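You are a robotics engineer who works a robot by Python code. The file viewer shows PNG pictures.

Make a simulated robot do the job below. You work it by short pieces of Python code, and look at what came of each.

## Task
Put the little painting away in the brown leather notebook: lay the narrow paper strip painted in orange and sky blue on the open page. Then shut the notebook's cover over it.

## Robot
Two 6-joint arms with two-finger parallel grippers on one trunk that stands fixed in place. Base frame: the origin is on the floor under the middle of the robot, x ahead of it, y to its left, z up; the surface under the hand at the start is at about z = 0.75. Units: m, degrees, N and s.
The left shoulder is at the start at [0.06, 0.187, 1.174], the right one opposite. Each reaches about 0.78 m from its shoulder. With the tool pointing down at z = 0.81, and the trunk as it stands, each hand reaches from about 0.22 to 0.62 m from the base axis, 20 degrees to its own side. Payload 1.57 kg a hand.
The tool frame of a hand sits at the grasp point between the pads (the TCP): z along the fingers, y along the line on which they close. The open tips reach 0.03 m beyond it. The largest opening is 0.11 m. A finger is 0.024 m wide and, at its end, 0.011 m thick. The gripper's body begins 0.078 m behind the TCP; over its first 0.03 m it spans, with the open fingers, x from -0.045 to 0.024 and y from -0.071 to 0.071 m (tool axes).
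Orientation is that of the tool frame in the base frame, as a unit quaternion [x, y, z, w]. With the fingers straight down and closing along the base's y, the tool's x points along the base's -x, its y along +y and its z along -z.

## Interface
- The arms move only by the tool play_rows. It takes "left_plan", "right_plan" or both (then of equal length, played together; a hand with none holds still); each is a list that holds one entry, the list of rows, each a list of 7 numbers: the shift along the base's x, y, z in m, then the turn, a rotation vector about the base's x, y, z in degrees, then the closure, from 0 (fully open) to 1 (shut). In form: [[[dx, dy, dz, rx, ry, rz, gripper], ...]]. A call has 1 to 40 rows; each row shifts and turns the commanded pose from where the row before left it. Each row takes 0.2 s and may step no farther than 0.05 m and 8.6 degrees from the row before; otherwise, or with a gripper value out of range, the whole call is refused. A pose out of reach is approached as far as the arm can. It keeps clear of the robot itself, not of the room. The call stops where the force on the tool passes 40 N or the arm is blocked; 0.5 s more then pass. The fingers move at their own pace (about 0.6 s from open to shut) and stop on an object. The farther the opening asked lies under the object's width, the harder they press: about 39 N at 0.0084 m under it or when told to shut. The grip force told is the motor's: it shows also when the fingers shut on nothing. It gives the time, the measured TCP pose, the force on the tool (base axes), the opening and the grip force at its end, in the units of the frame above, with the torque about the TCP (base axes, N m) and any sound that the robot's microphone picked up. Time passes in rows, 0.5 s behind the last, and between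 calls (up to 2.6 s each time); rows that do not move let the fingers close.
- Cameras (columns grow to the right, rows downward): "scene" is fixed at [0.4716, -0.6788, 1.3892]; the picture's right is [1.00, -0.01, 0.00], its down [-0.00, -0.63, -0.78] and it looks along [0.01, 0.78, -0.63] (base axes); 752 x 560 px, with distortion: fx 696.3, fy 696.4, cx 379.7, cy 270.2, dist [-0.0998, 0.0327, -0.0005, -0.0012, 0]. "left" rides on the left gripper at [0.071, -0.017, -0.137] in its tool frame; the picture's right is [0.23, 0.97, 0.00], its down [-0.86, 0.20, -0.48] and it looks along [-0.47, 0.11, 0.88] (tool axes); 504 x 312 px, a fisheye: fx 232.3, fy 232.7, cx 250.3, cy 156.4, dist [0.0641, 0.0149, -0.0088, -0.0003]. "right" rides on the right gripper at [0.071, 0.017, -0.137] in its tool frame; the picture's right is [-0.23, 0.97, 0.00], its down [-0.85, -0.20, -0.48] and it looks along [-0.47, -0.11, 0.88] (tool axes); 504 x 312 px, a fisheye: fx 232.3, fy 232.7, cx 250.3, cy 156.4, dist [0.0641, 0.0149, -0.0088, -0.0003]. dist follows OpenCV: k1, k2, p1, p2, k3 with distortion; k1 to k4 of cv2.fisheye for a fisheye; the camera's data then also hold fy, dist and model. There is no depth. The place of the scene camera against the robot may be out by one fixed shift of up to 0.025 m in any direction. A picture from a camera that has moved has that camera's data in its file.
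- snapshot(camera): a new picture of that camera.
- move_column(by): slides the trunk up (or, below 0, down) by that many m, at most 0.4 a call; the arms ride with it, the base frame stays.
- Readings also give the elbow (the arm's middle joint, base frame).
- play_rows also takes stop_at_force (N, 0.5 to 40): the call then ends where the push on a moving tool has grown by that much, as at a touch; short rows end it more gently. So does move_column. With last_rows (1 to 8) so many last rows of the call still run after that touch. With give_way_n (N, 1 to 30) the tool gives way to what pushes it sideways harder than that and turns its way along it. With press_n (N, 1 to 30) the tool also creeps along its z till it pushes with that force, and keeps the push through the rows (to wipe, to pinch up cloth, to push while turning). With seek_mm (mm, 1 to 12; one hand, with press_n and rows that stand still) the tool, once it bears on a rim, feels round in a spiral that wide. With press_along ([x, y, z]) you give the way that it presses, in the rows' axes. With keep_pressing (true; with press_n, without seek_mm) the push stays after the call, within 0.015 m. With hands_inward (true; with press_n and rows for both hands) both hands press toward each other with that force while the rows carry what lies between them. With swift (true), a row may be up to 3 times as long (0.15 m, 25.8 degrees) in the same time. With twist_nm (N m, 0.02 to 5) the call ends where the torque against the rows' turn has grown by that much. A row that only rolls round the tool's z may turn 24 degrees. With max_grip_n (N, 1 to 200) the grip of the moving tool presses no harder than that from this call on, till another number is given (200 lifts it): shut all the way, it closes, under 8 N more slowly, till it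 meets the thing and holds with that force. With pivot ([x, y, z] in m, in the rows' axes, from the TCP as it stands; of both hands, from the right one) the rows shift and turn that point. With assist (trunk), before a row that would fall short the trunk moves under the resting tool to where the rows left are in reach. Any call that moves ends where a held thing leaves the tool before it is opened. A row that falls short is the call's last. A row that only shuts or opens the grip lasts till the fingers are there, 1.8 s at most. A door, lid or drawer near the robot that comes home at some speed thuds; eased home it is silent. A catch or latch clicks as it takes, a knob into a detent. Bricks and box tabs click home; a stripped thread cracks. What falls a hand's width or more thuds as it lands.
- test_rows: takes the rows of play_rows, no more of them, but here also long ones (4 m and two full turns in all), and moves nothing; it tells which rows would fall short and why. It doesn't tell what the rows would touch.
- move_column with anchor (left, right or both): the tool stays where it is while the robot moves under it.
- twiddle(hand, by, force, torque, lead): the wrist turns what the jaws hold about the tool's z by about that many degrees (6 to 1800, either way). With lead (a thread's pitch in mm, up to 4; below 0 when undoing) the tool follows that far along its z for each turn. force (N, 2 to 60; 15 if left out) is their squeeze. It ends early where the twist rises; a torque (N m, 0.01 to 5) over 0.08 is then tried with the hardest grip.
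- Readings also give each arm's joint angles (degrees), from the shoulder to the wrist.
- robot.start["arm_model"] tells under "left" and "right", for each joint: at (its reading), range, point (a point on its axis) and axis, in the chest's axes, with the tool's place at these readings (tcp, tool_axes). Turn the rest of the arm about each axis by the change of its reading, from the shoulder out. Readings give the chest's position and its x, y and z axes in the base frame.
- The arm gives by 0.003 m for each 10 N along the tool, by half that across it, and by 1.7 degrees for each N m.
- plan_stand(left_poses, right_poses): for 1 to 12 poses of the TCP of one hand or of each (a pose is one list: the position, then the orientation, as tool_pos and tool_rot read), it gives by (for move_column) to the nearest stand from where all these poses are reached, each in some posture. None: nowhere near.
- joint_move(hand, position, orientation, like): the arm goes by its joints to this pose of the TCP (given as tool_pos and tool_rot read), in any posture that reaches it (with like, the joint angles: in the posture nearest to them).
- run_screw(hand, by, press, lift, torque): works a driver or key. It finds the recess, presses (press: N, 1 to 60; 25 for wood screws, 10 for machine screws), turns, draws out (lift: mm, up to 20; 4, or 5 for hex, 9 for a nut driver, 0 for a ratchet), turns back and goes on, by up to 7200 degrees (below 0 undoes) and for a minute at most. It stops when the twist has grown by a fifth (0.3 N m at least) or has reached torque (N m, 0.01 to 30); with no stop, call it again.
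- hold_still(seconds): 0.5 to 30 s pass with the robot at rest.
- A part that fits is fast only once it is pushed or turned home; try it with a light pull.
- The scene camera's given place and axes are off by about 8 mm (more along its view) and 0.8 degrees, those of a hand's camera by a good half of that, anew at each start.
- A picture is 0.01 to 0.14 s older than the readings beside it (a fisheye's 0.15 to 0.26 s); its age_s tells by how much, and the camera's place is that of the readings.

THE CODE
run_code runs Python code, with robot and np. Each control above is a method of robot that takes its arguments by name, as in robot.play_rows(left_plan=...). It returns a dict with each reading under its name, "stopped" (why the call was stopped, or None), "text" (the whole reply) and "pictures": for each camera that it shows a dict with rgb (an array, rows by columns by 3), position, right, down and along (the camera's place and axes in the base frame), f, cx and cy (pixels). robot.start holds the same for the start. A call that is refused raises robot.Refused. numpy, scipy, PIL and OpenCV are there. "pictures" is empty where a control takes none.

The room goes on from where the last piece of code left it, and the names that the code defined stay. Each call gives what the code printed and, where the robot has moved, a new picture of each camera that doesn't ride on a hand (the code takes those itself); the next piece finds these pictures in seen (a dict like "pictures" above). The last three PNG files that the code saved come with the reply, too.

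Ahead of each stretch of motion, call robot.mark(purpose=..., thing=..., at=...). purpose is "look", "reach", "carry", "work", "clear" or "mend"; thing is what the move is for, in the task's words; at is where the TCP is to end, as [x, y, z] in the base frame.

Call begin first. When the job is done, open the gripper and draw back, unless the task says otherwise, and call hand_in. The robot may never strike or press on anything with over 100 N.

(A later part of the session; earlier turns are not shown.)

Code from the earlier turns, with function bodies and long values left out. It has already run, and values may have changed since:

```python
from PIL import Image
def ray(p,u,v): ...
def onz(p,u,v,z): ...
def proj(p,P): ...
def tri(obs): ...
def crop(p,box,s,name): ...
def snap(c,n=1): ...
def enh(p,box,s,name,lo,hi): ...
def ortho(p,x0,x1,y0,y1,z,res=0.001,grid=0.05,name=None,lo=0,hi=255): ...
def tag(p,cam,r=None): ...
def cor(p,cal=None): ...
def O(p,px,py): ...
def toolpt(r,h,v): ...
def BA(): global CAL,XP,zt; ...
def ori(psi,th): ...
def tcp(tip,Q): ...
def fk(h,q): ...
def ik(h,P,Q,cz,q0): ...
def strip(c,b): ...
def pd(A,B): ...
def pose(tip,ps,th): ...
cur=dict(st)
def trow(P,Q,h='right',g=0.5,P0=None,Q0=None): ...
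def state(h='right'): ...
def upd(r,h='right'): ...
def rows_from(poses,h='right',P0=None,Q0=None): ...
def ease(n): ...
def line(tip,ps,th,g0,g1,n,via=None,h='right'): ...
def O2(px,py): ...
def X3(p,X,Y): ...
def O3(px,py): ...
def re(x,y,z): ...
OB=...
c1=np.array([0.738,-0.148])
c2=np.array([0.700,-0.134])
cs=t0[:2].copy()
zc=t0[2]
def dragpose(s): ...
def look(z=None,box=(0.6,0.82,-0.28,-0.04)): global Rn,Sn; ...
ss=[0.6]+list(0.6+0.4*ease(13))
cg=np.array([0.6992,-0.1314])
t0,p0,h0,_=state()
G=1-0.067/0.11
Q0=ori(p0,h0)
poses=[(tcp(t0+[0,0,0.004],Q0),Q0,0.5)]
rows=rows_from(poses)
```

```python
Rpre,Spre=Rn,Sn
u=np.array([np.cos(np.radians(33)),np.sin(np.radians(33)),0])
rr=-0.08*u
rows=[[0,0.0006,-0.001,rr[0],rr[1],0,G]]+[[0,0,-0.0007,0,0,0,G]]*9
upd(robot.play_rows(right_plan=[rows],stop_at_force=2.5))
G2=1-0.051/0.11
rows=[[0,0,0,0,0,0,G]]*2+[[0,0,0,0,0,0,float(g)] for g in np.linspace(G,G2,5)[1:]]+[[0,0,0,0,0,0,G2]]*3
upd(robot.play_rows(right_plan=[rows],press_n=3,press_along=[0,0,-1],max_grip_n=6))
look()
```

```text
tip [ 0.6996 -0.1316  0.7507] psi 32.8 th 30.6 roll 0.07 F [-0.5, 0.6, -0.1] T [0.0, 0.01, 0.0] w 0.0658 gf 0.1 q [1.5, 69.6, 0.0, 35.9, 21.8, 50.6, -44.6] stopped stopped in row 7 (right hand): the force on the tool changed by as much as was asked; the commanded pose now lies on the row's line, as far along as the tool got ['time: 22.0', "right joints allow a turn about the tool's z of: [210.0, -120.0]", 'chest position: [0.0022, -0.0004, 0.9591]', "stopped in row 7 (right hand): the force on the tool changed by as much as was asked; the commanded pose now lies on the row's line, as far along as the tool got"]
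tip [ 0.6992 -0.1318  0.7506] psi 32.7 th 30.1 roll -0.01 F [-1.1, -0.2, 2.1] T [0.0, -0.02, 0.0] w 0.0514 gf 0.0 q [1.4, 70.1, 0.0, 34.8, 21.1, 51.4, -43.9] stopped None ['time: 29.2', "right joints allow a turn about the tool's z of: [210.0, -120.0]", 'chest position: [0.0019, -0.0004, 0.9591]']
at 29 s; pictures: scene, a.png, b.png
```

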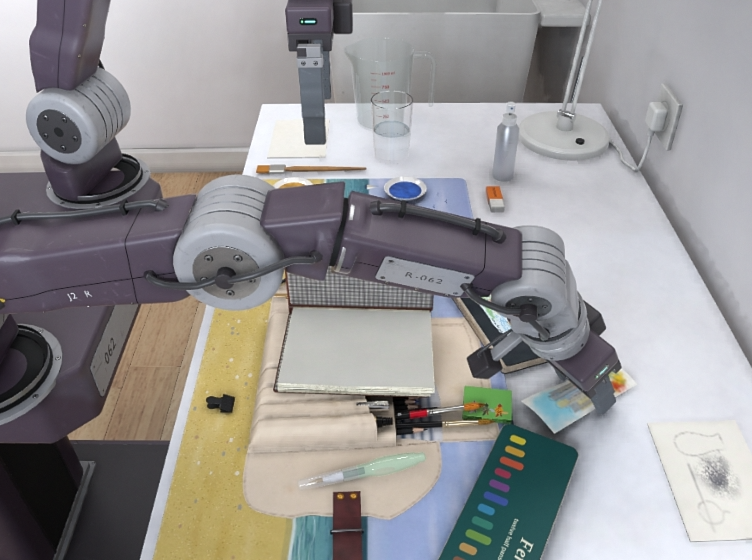

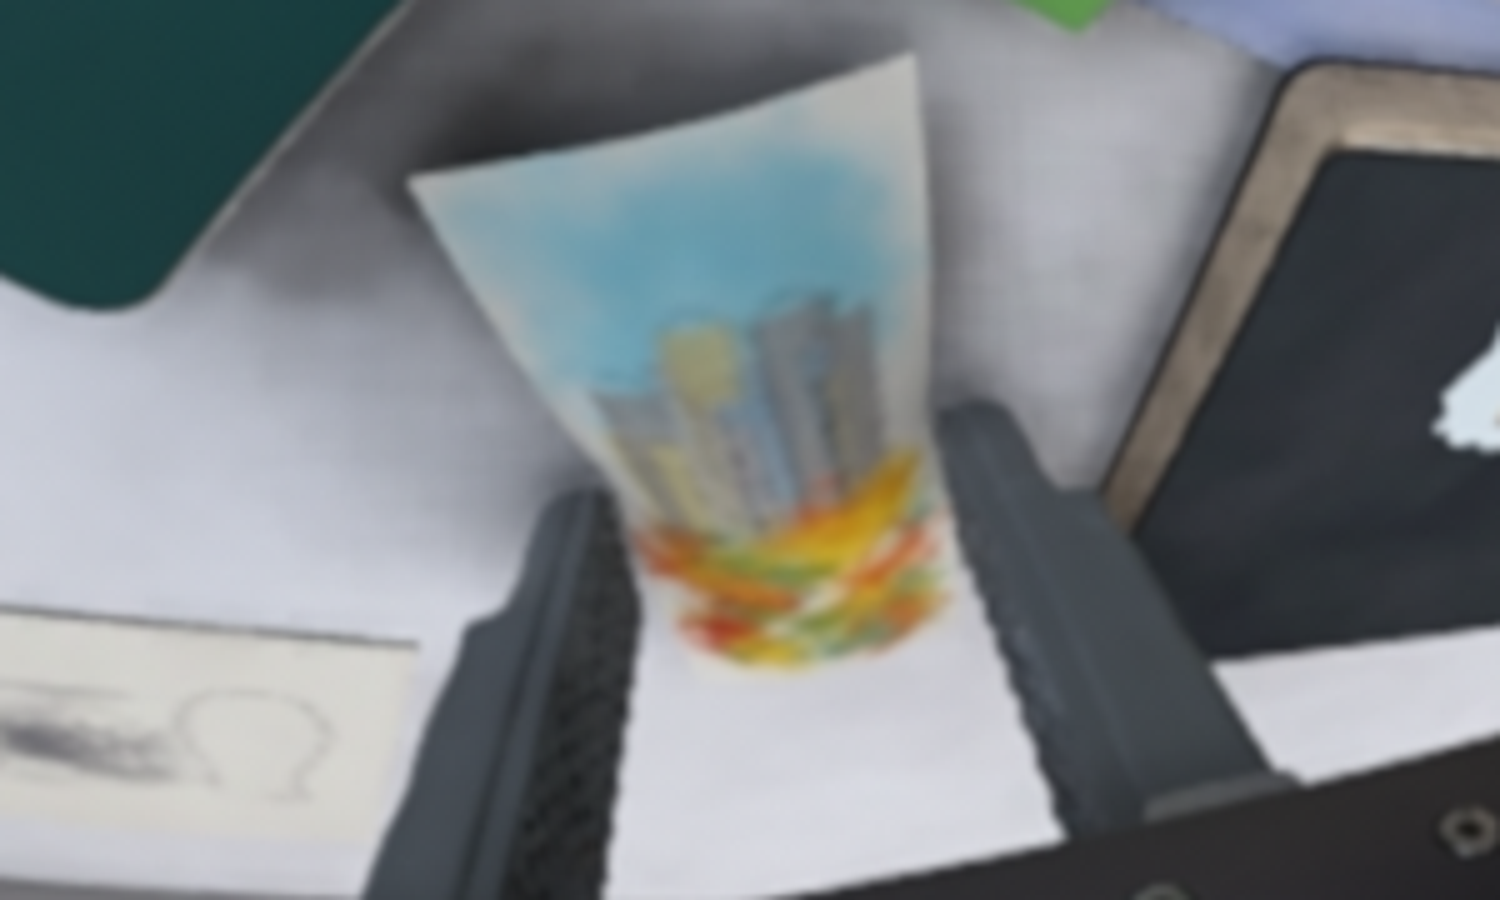

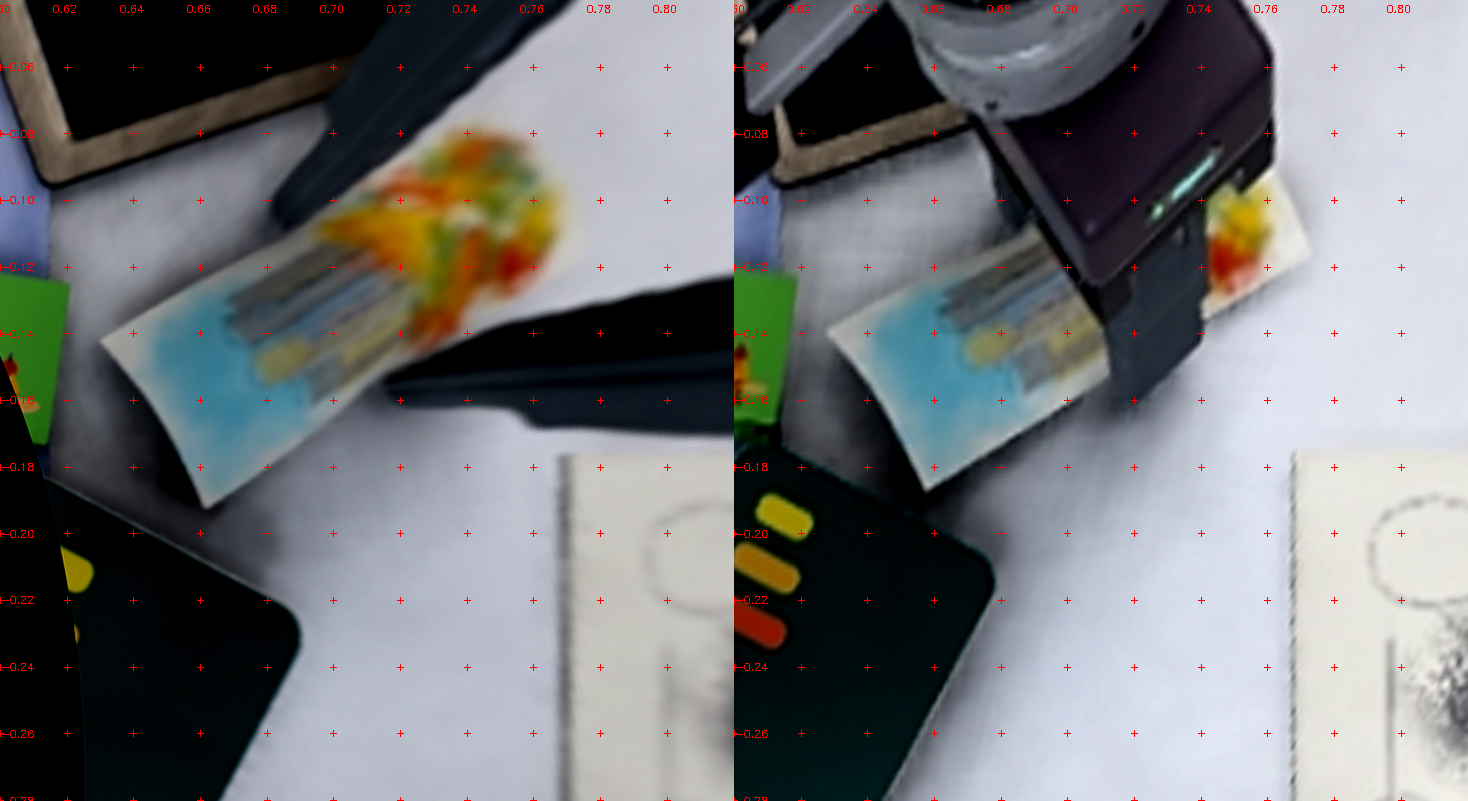

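```python
G3=1-0.0475/0.11
robot.mark(purpose='carry',thing='narrow paper strip painted in orange and sky blue',at=pose([0.438,-0.102,0.79],-3.5,30)[:3])
dz=np.diff(np.r_[0,0.03*ease(8)])
rows=[[0,0,0,0,0,0,G3]]*2+[[0,0,float(d),0,0,0,G3] for d in dz]
print(robot.test_rows(right_plan=[rows])['text'])
upd(robot.play_rows(right_plan=[rows]))
look();crop(Sn,(460,300,700,470),5,'b.png')
```

```text
every row is in reach
tip [ 0.6993 -0.1315  0.7783] psi 32.7 th 29.9 roll 0.16 F [0.3, 0.3, -0.2] T [-0.02, -0.03, 0.0] w 0.0471 gf 0.3 q [1.4, 68.5, 0.0, 31.5, 19.8, 56.0, -41.8] stopped None ['time: 32.0', "right joints allow a turn about the tool's z of: [210.0, -130.0]", 'chest position: [0.0023, -0.0005, 0.9591]']
at 32 s; pictures: scene, a.png, b.png
```

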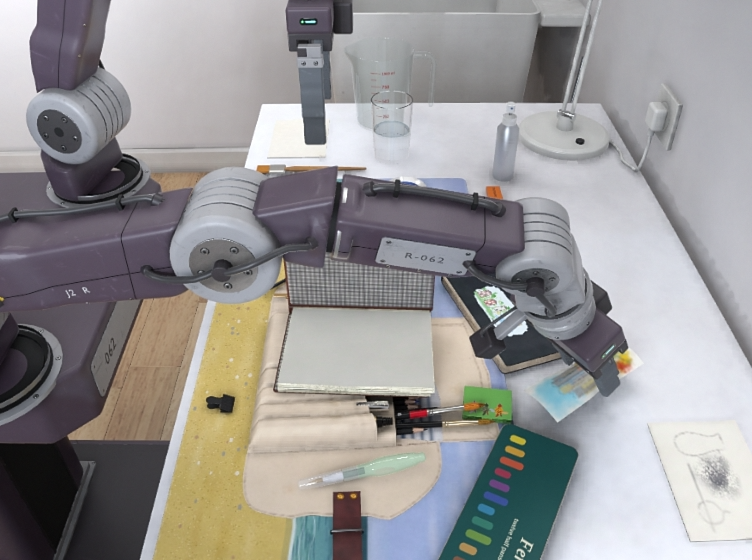

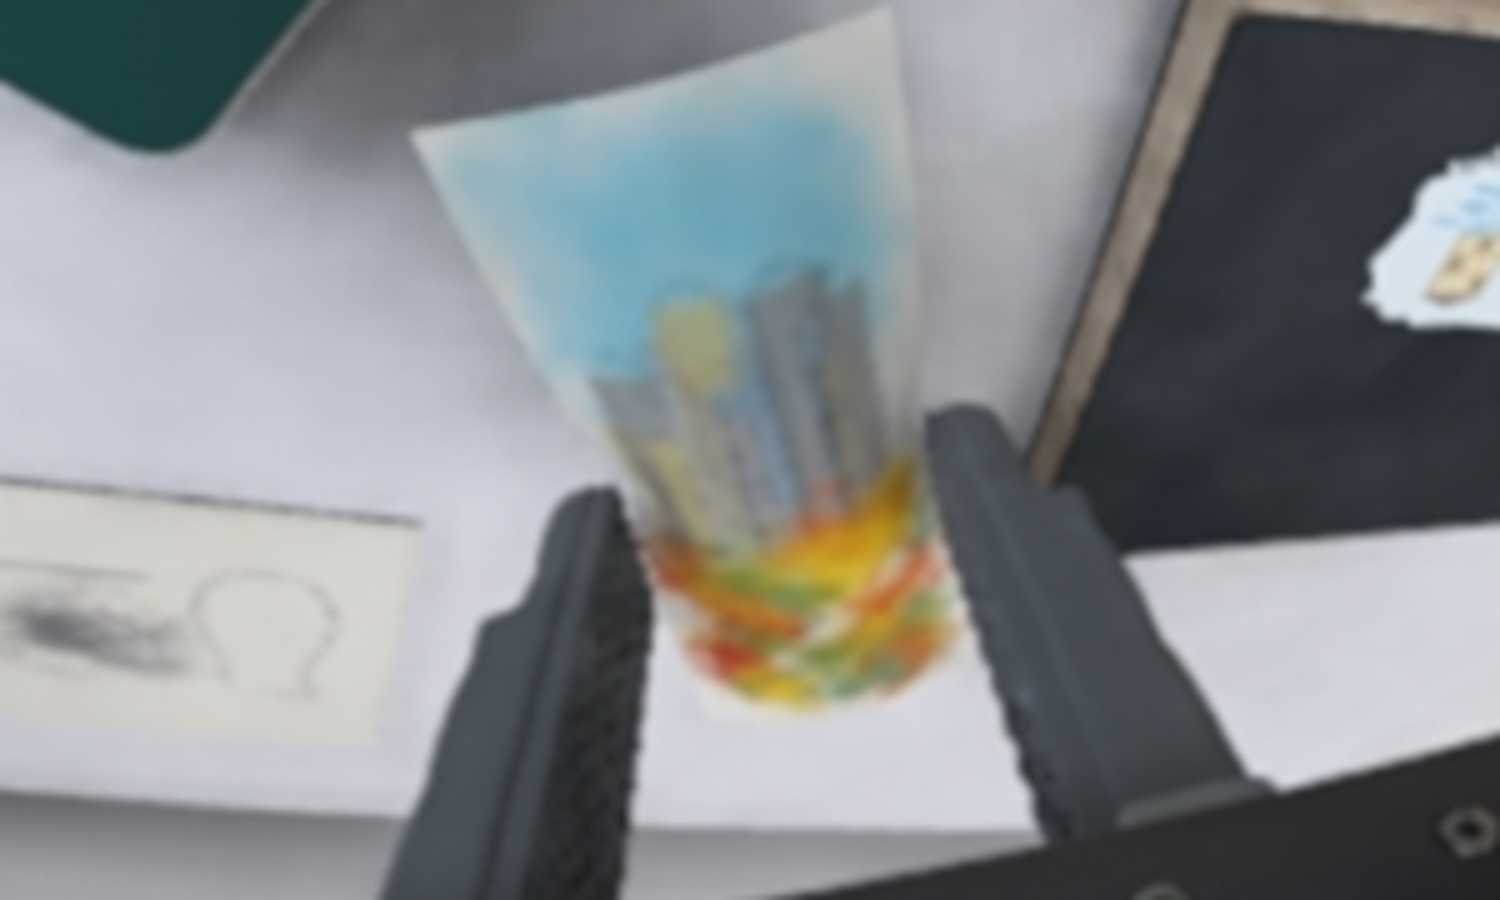

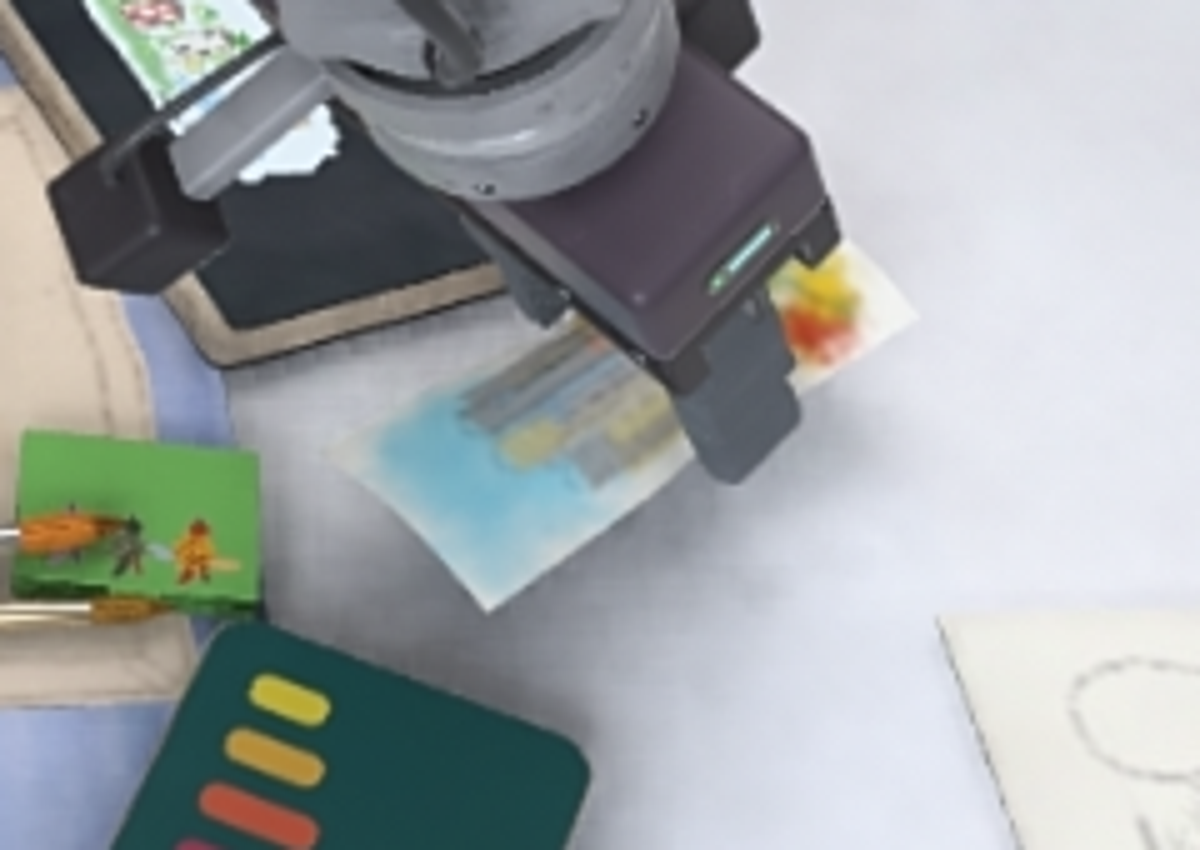

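```python
def RN(X,Y): return (cor(Rn),100+X/5-.5,40+Y/5-.5)
def SN(X,Y,b=(460,300)): return (cor(Sn),b[0]+X/5-.5,b[1]+Y/5-.5)
for a,b in((RN(411,131),SN(488,613)),(RN(890,6),SN(322,457)),(RN(708,718),SN(920,317))): print(tri([a,b]))
Rheld=Rn
t0,p0,h0,_=state();pl=np.array([0.438,-0.105,0.815]);poses=[];q=cur['right_joint angles']
b1=np.array([0.675,-0.135,0.845]);b2=np.array([0.48,-0.115,0.845])
for s in ease(22):
    t=(1-s)**3*t0+3*s*(1-s)**2*b1+3*s*s*(1-s)*b2+s**3*pl;Q=ori(p0+(-3-p0)*s,h0+(27-h0)*s);P=tcp(t,Q);poses.append((P,Q,G3))
    q,e,js=ik('right',P,Q,0.959,q)
    body=np.array([P+Q.apply([x,0.071,z]) for x in(-.03,.024) for z in(-.078,-.14)])
    print(t,q.round(0),round(e,1),body[body[:,1].argmax()])
rows=rows_from(poses);print(robot.test_rows(right_plan=[rows])['text'])
```

```text
(array([ 0.6553, -0.193 ,  0.7769]), [0.0, 0.0])
(array([ 0.627 , -0.1457,  0.7743]), [0.0001, 0.0001])
(array([ 0.7718, -0.1174,  0.7875]), [0.0001, 0.0001])
[ 0.6988 -0.1315  0.7795] [  1.  70.   0.  28.  19.  58. -41.] 0.0 [ 0.646  -0.081   0.8941]
[ 0.6973 -0.1317  0.7829] [  1.  68.   0.  31.  19.  56. -40.] 0.0 [ 0.6451 -0.0805  0.8974]
[ 0.6943 -0.1318  0.7879] [  1.  66.   0.  35.  19.  55. -39.] 0.0 [ 0.6431 -0.0797  0.9026]
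[ 0.6893 -0.1319  0.7943] [  1.  63.   0.  40.  18.  52. -38.] 0.0 [ 0.6395 -0.0785  0.9089]
[ 0.6816 -0.1317  0.8012] [  0.  59.   0.  47.  18.  49. -37.] 0.0 [ 0.6335 -0.0769  0.9159]
[ 0.6709 -0.1313  0.8084] [ -0.  54.   0.  54.  17.  46. -35.] 0.0 [ 0.6248 -0.0748  0.9231]
[ 0.657  -0.1304  0.8152] [ -1.  50.   0.  62.  17.  43. -33.] 0.0 [ 0.6132 -0.0722  0.93  ]
[ 0.6399 -0.1292  0.8214] [ -2.  45.   0.  70.  16.  39. -30.] 0.0 [ 0.5988 -0.0692  0.9362]
[ 0.6202 -0.1276  0.8265] [ -2.  40.   0.  78.  14.  36. -27.] 0.0 [ 0.5818 -0.0659  0.9413]
[ 0.5983 -0.1256  0.8304] [ -4.  35.   0.  86.  12.  32. -23.] 0.0 [ 0.563  -0.0622  0.9453]
[ 0.5753 -0.1233  0.8329] [ -5.  30.   0.  93.  10.  29. -18.] 0.0 [ 0.543  -0.0584  0.9479]
[ 0.552  -0.1209  0.8341] [ -6.  26.   0. 100.   7.  26. -12.] 0.0 [ 0.5229 -0.0546  0.9491]
[ 0.5294 -0.1183  0.8341] [ -8.  22.   0. 106.   3.  23.  -4.] 0.0 [ 0.5035 -0.0508  0.9491]
[ 0.5085 -0.1158  0.8329] [ -9.  19.   0. 112.  -2.  21.   4.] 0.0 [ 0.4857 -0.0473  0.948 ]
[ 0.49   -0.1134  0.8309] [-11.  17.   0. 116.  -8.  20.  12.] 0.0 [ 0.4702 -0.044   0.946 ]
[ 0.4743 -0.1113  0.8282] [-13.  15.   0. 120. -13.  19.  21.] 0.0 [ 0.4573 -0.0412  0.9434]
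[ 0.4618 -0.1094  0.8252] [-15.  13.   0. 123. -19.  18.  29.] 0.0 [ 0.4473 -0.0388  0.9404]
[ 0.4523 -0.1078  0.8221] [-16.  12.   0. 125. -24.  18.  37.] 0.0 [ 0.44   -0.0368  0.9374]
[ 0.4455 -0.1066  0.8193] [-17.  12.   0. 126. -27.  18.  43.] 0.0 [ 0.3588 -0.0338  0.9651]
[ 0.4412 -0.1057  0.817 ] [-18.  12.   0. 127. -30.  18.  47.] 0.0 [ 0.3559 -0.0314  0.963 ]
[ 0.4388 -0.1052  0.8155] [-18.  12.   0. 128. -32.  18.  49.] 0.0 [ 0.3544 -0.03    0.9615]
[ 0.438 -0.105  0.815] [-18.  12.   0. 128. -32.  18.  50.] 0.0 [ 0.354  -0.0295  0.961 ]
every row is in reach
at 32 s; pictures: scene
```

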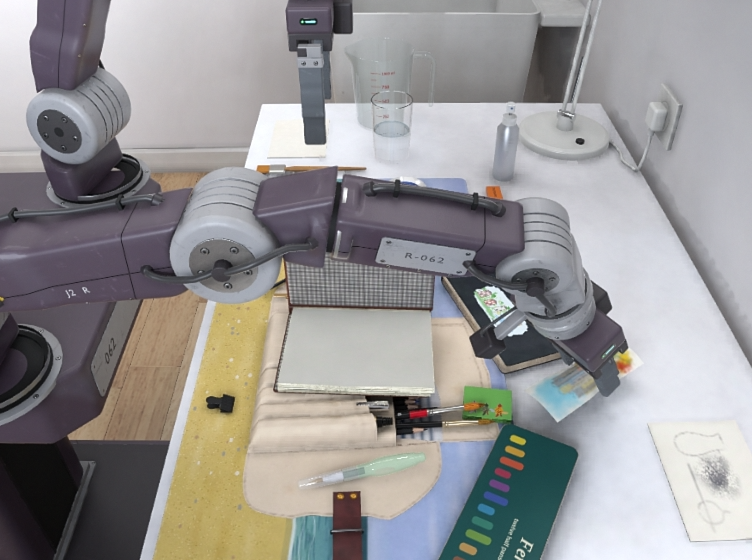

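```python
upd(robot.play_rows(right_plan=[rows]))
look(z=0.787,box=(0.32,0.55,-0.18,0.02));crop(Rn,(0,0,504,312),3,'a.png')
Ln=tag(snap('left',4),'left');crop(Ln,(0,0,260,200),5,'c.png')
```

```text
tip [ 0.4376 -0.1063  0.8169] psi -3.0 th 27.5 roll -0.10 F [0.1, 0.1, -0.8] T [0.01, 0.01, 0.03] w 0.0471 gf 0.2 q [-18.3, 11.0, 0.0, 128.4, -33.9, 17.5, 51.7] stopped None ['time: 37.4', "right joints allow a turn about the tool's z of: [120.0, -220.0]", 'chest position: [0.0008, 0.0018, 0.9595]']
at 37 s; pictures: scene, b.png, a.png, c.png
```

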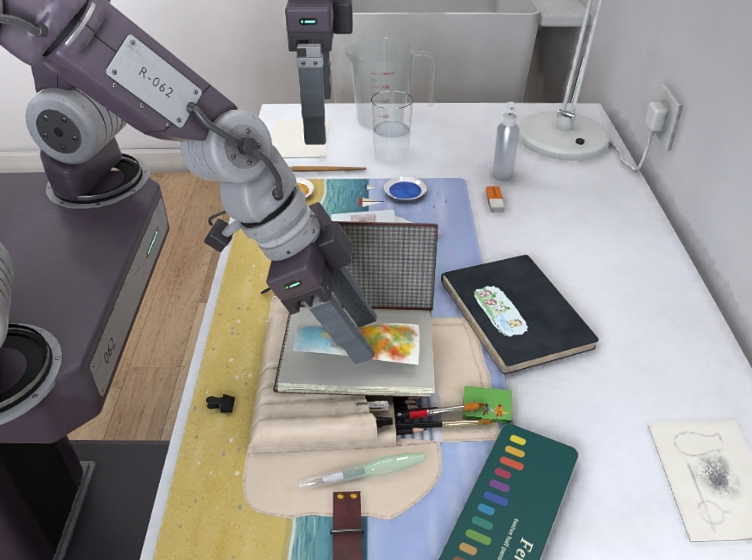

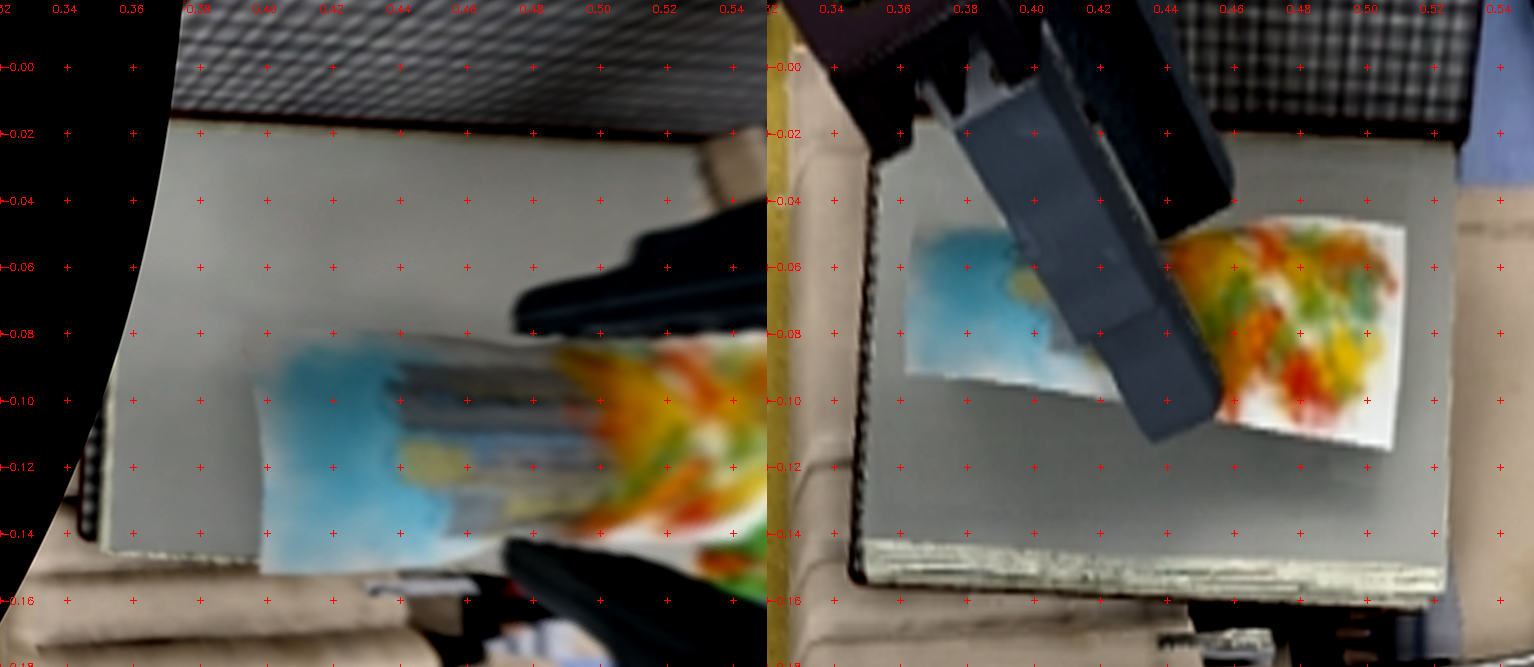

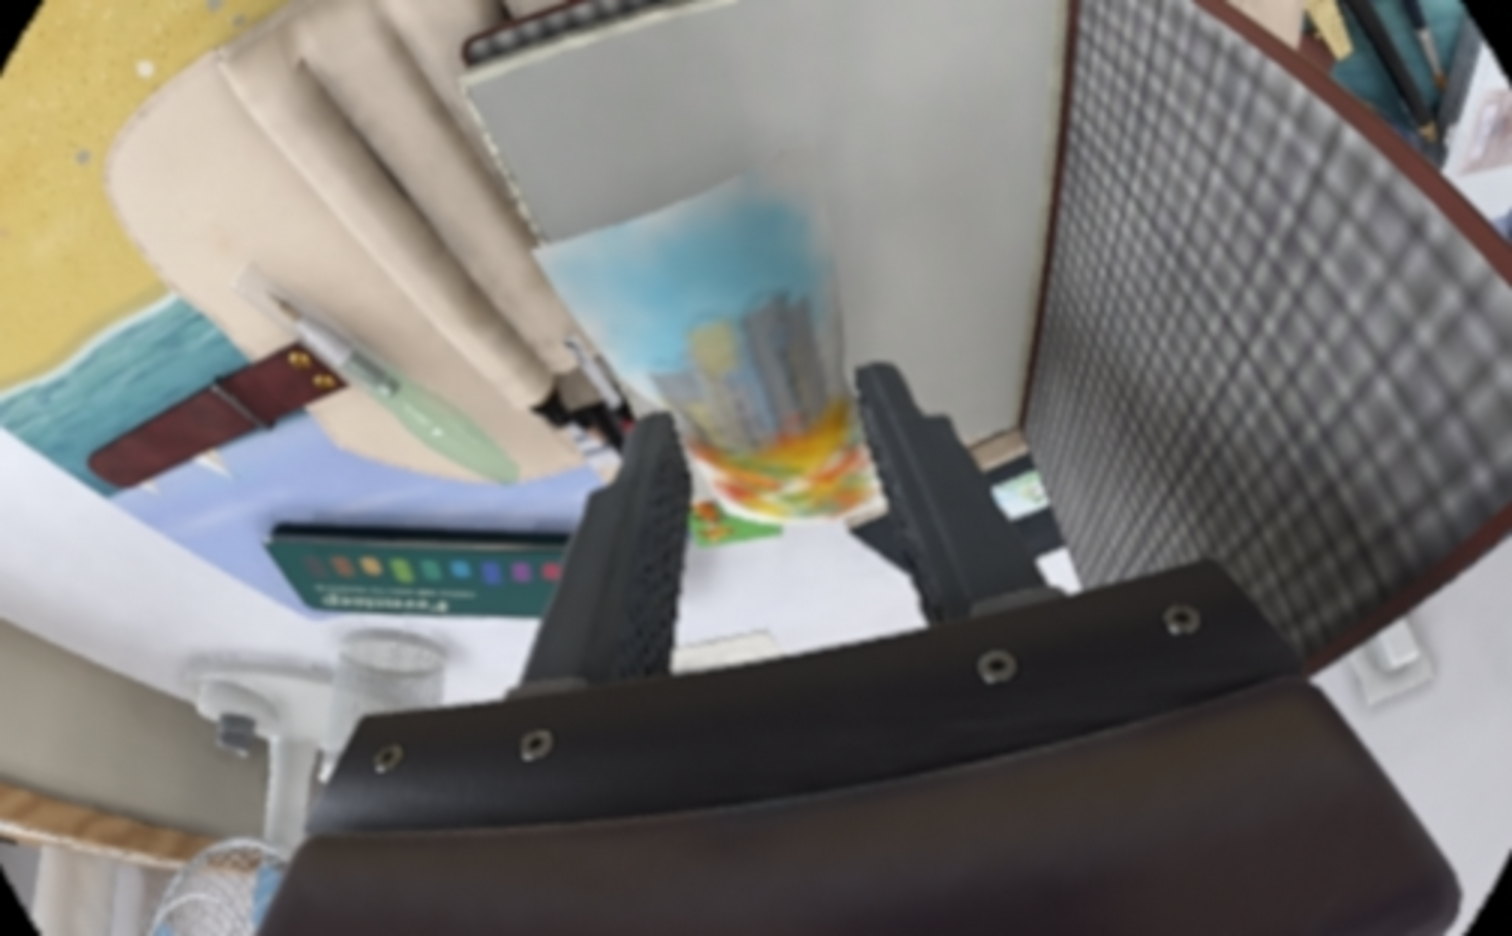

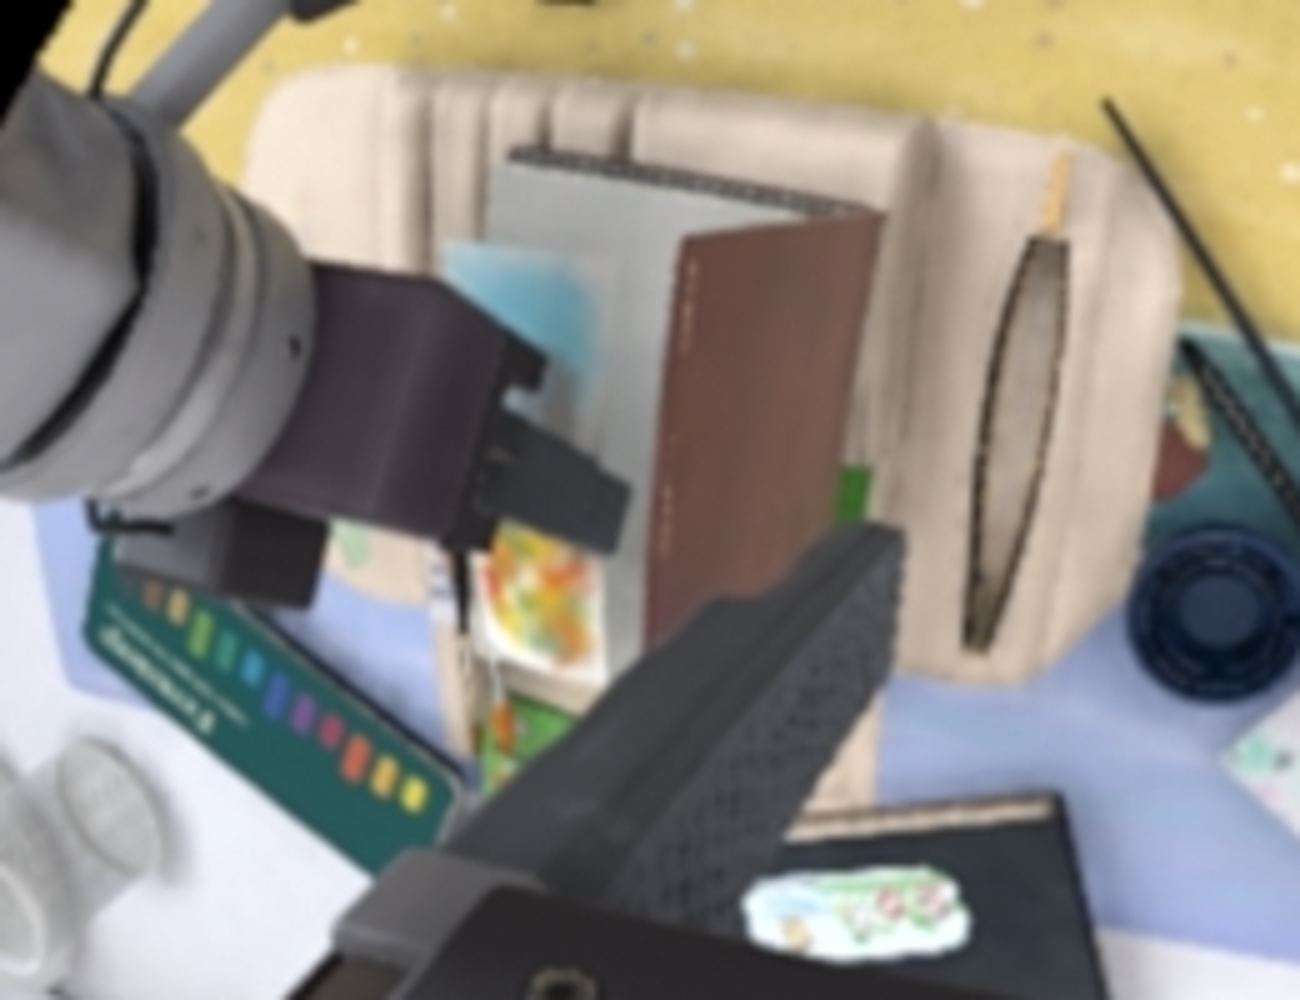

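```python
R5,S5=Rn,Sn
t0,p0,h0,_=state()
d=np.array([0.4385,-0.102,0.794])-t0
rows=[[*map(float,d*k),0,0,0,G3] for k in np.diff(np.r_[0,ease(7)])]+[[0,0,-0.001,0,0,0,G3]]*4
upd(robot.play_rows(right_plan=[rows],stop_at_force=2.2))
look(z=0.7895,box=(0.32,0.55,-0.18,0.02))
```

```text
tip [ 0.4398 -0.1026  0.7885] psi -2.9 th 27.4 roll 0.01 F [1.5, -0.1, 1.9] T [0.03, 0.0, -0.01] w 0.0471 gf 0.0 q [-19.1, 15.7, 0.0, 130.0, -50.1, 13.1, 69.2] stopped stopped in row 11 (right hand): the force on the tool changed by as much as was asked; the commanded pose now lies on the row's line, as far along as the tool got ['time: 40.4', "right joints allow a turn about the tool's z of: [100.0, -240.0]", 'chest position: [0.0008, 0.0018, 0.9595]', "stopped in row 11 (right hand): the force on the tool changed by as much as was asked; the commanded pose now lies on the row's line, as far along as the tool got"]
at 40 s; pictures: scene, a.png, b.png
```

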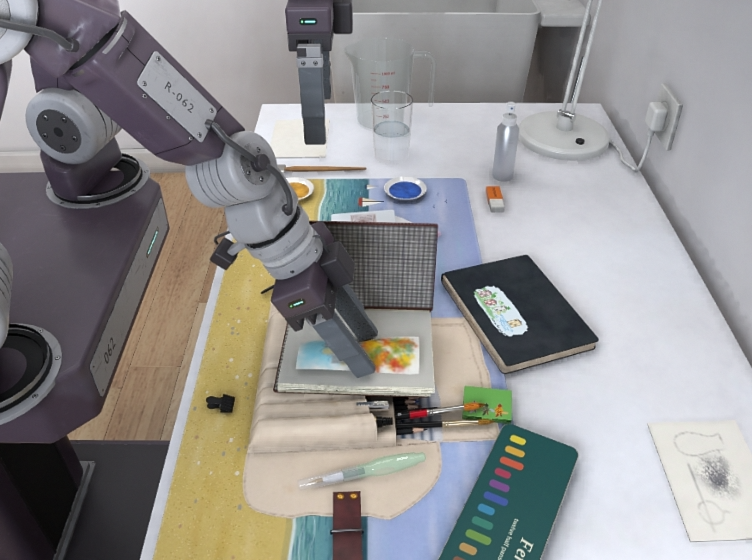

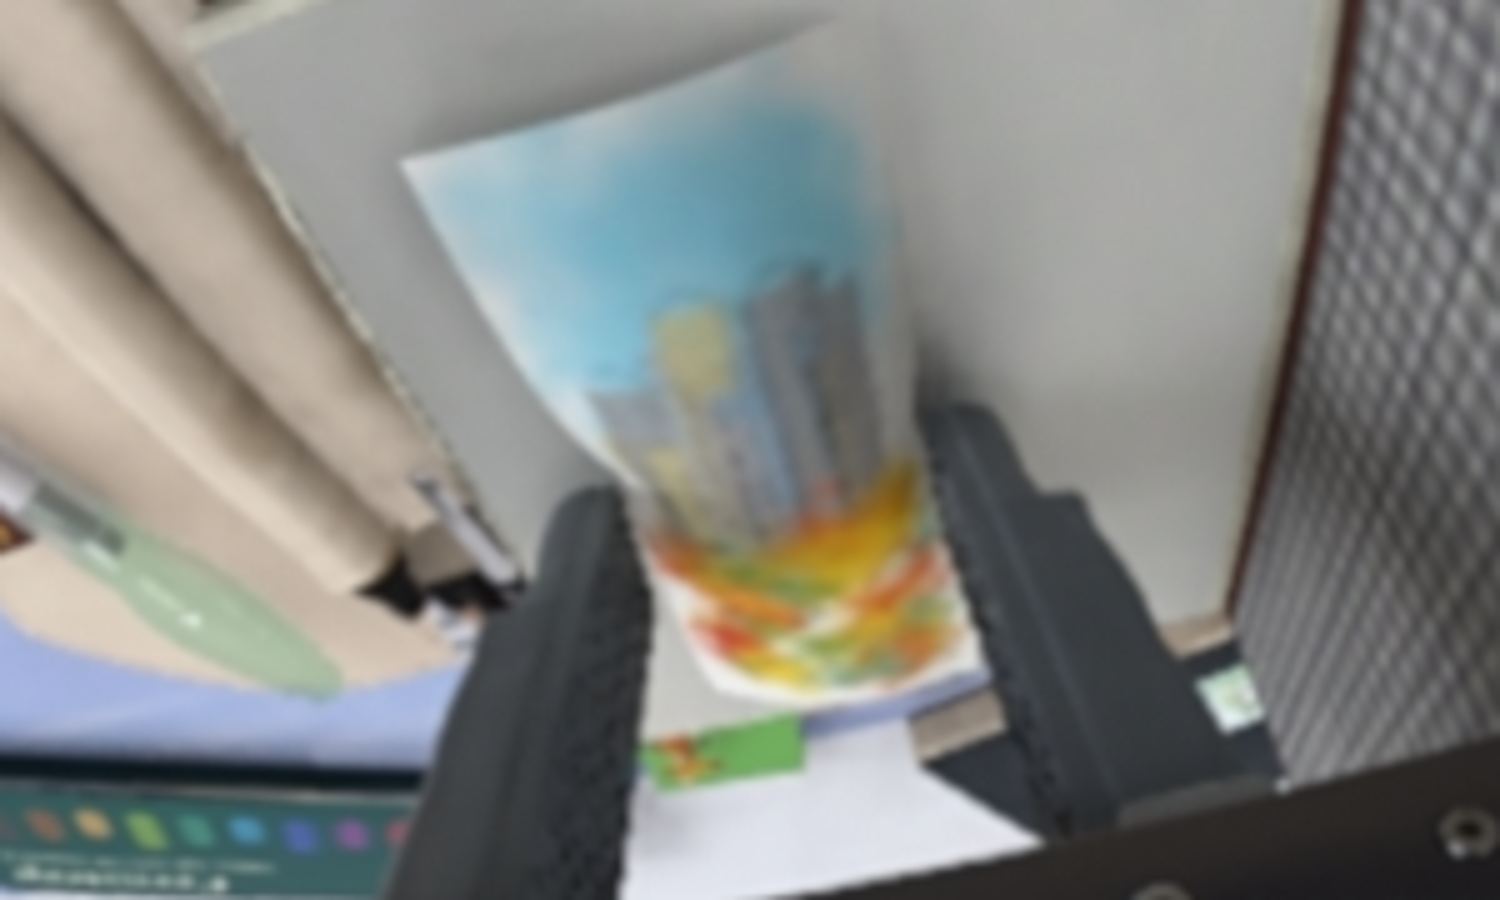

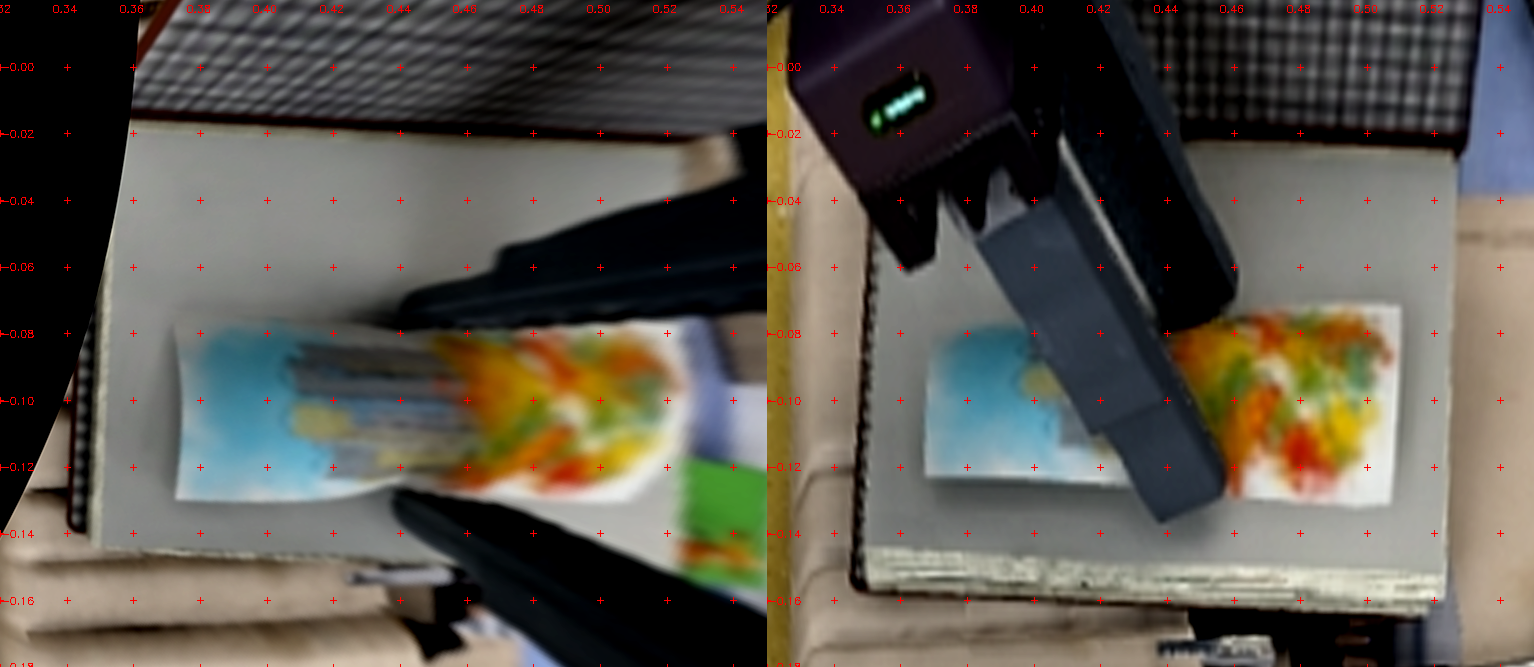

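```python
robot.mark(purpose='clear',thing='narrow paper strip painted in orange and sky blue',at=[float(a) for a in np.array(cur['right_tool_pos'])+[0,0,0.002]])
rows=[[0,0,0.0007,0,0,0,1-0.054/0.11],[0,0,0.0005,0,0,0,1-0.060/0.11],[0,0,0.0003,0,0,0,0.4],[0,0,0,0,0,0,0.4],[0,0,0,0,0,0,0.4]]
upd(robot.play_rows(right_plan=[rows],max_grip_n=10))
look(z=0.789,box=(0.32,0.55,-0.18,0.02))
```

```text
tip [ 0.4386 -0.1006  0.788 ] psi -2.9 th 27.4 roll 0.01 F [0.7, -0.6, -0.1] T [-0.01, -0.03, -0.01] w 0.0662 gf 0.1 q [-19.2, 15.4, 0.0, 129.9, -48.5, 13.5, 67.5] stopped None ['time: 42.2', "right joints allow a turn about the tool's z of: [110.0, -240.0]", 'chest position: [0.0008, 0.0018, 0.9595]']
at 42 s; pictures: scene, a.png, b.png
```

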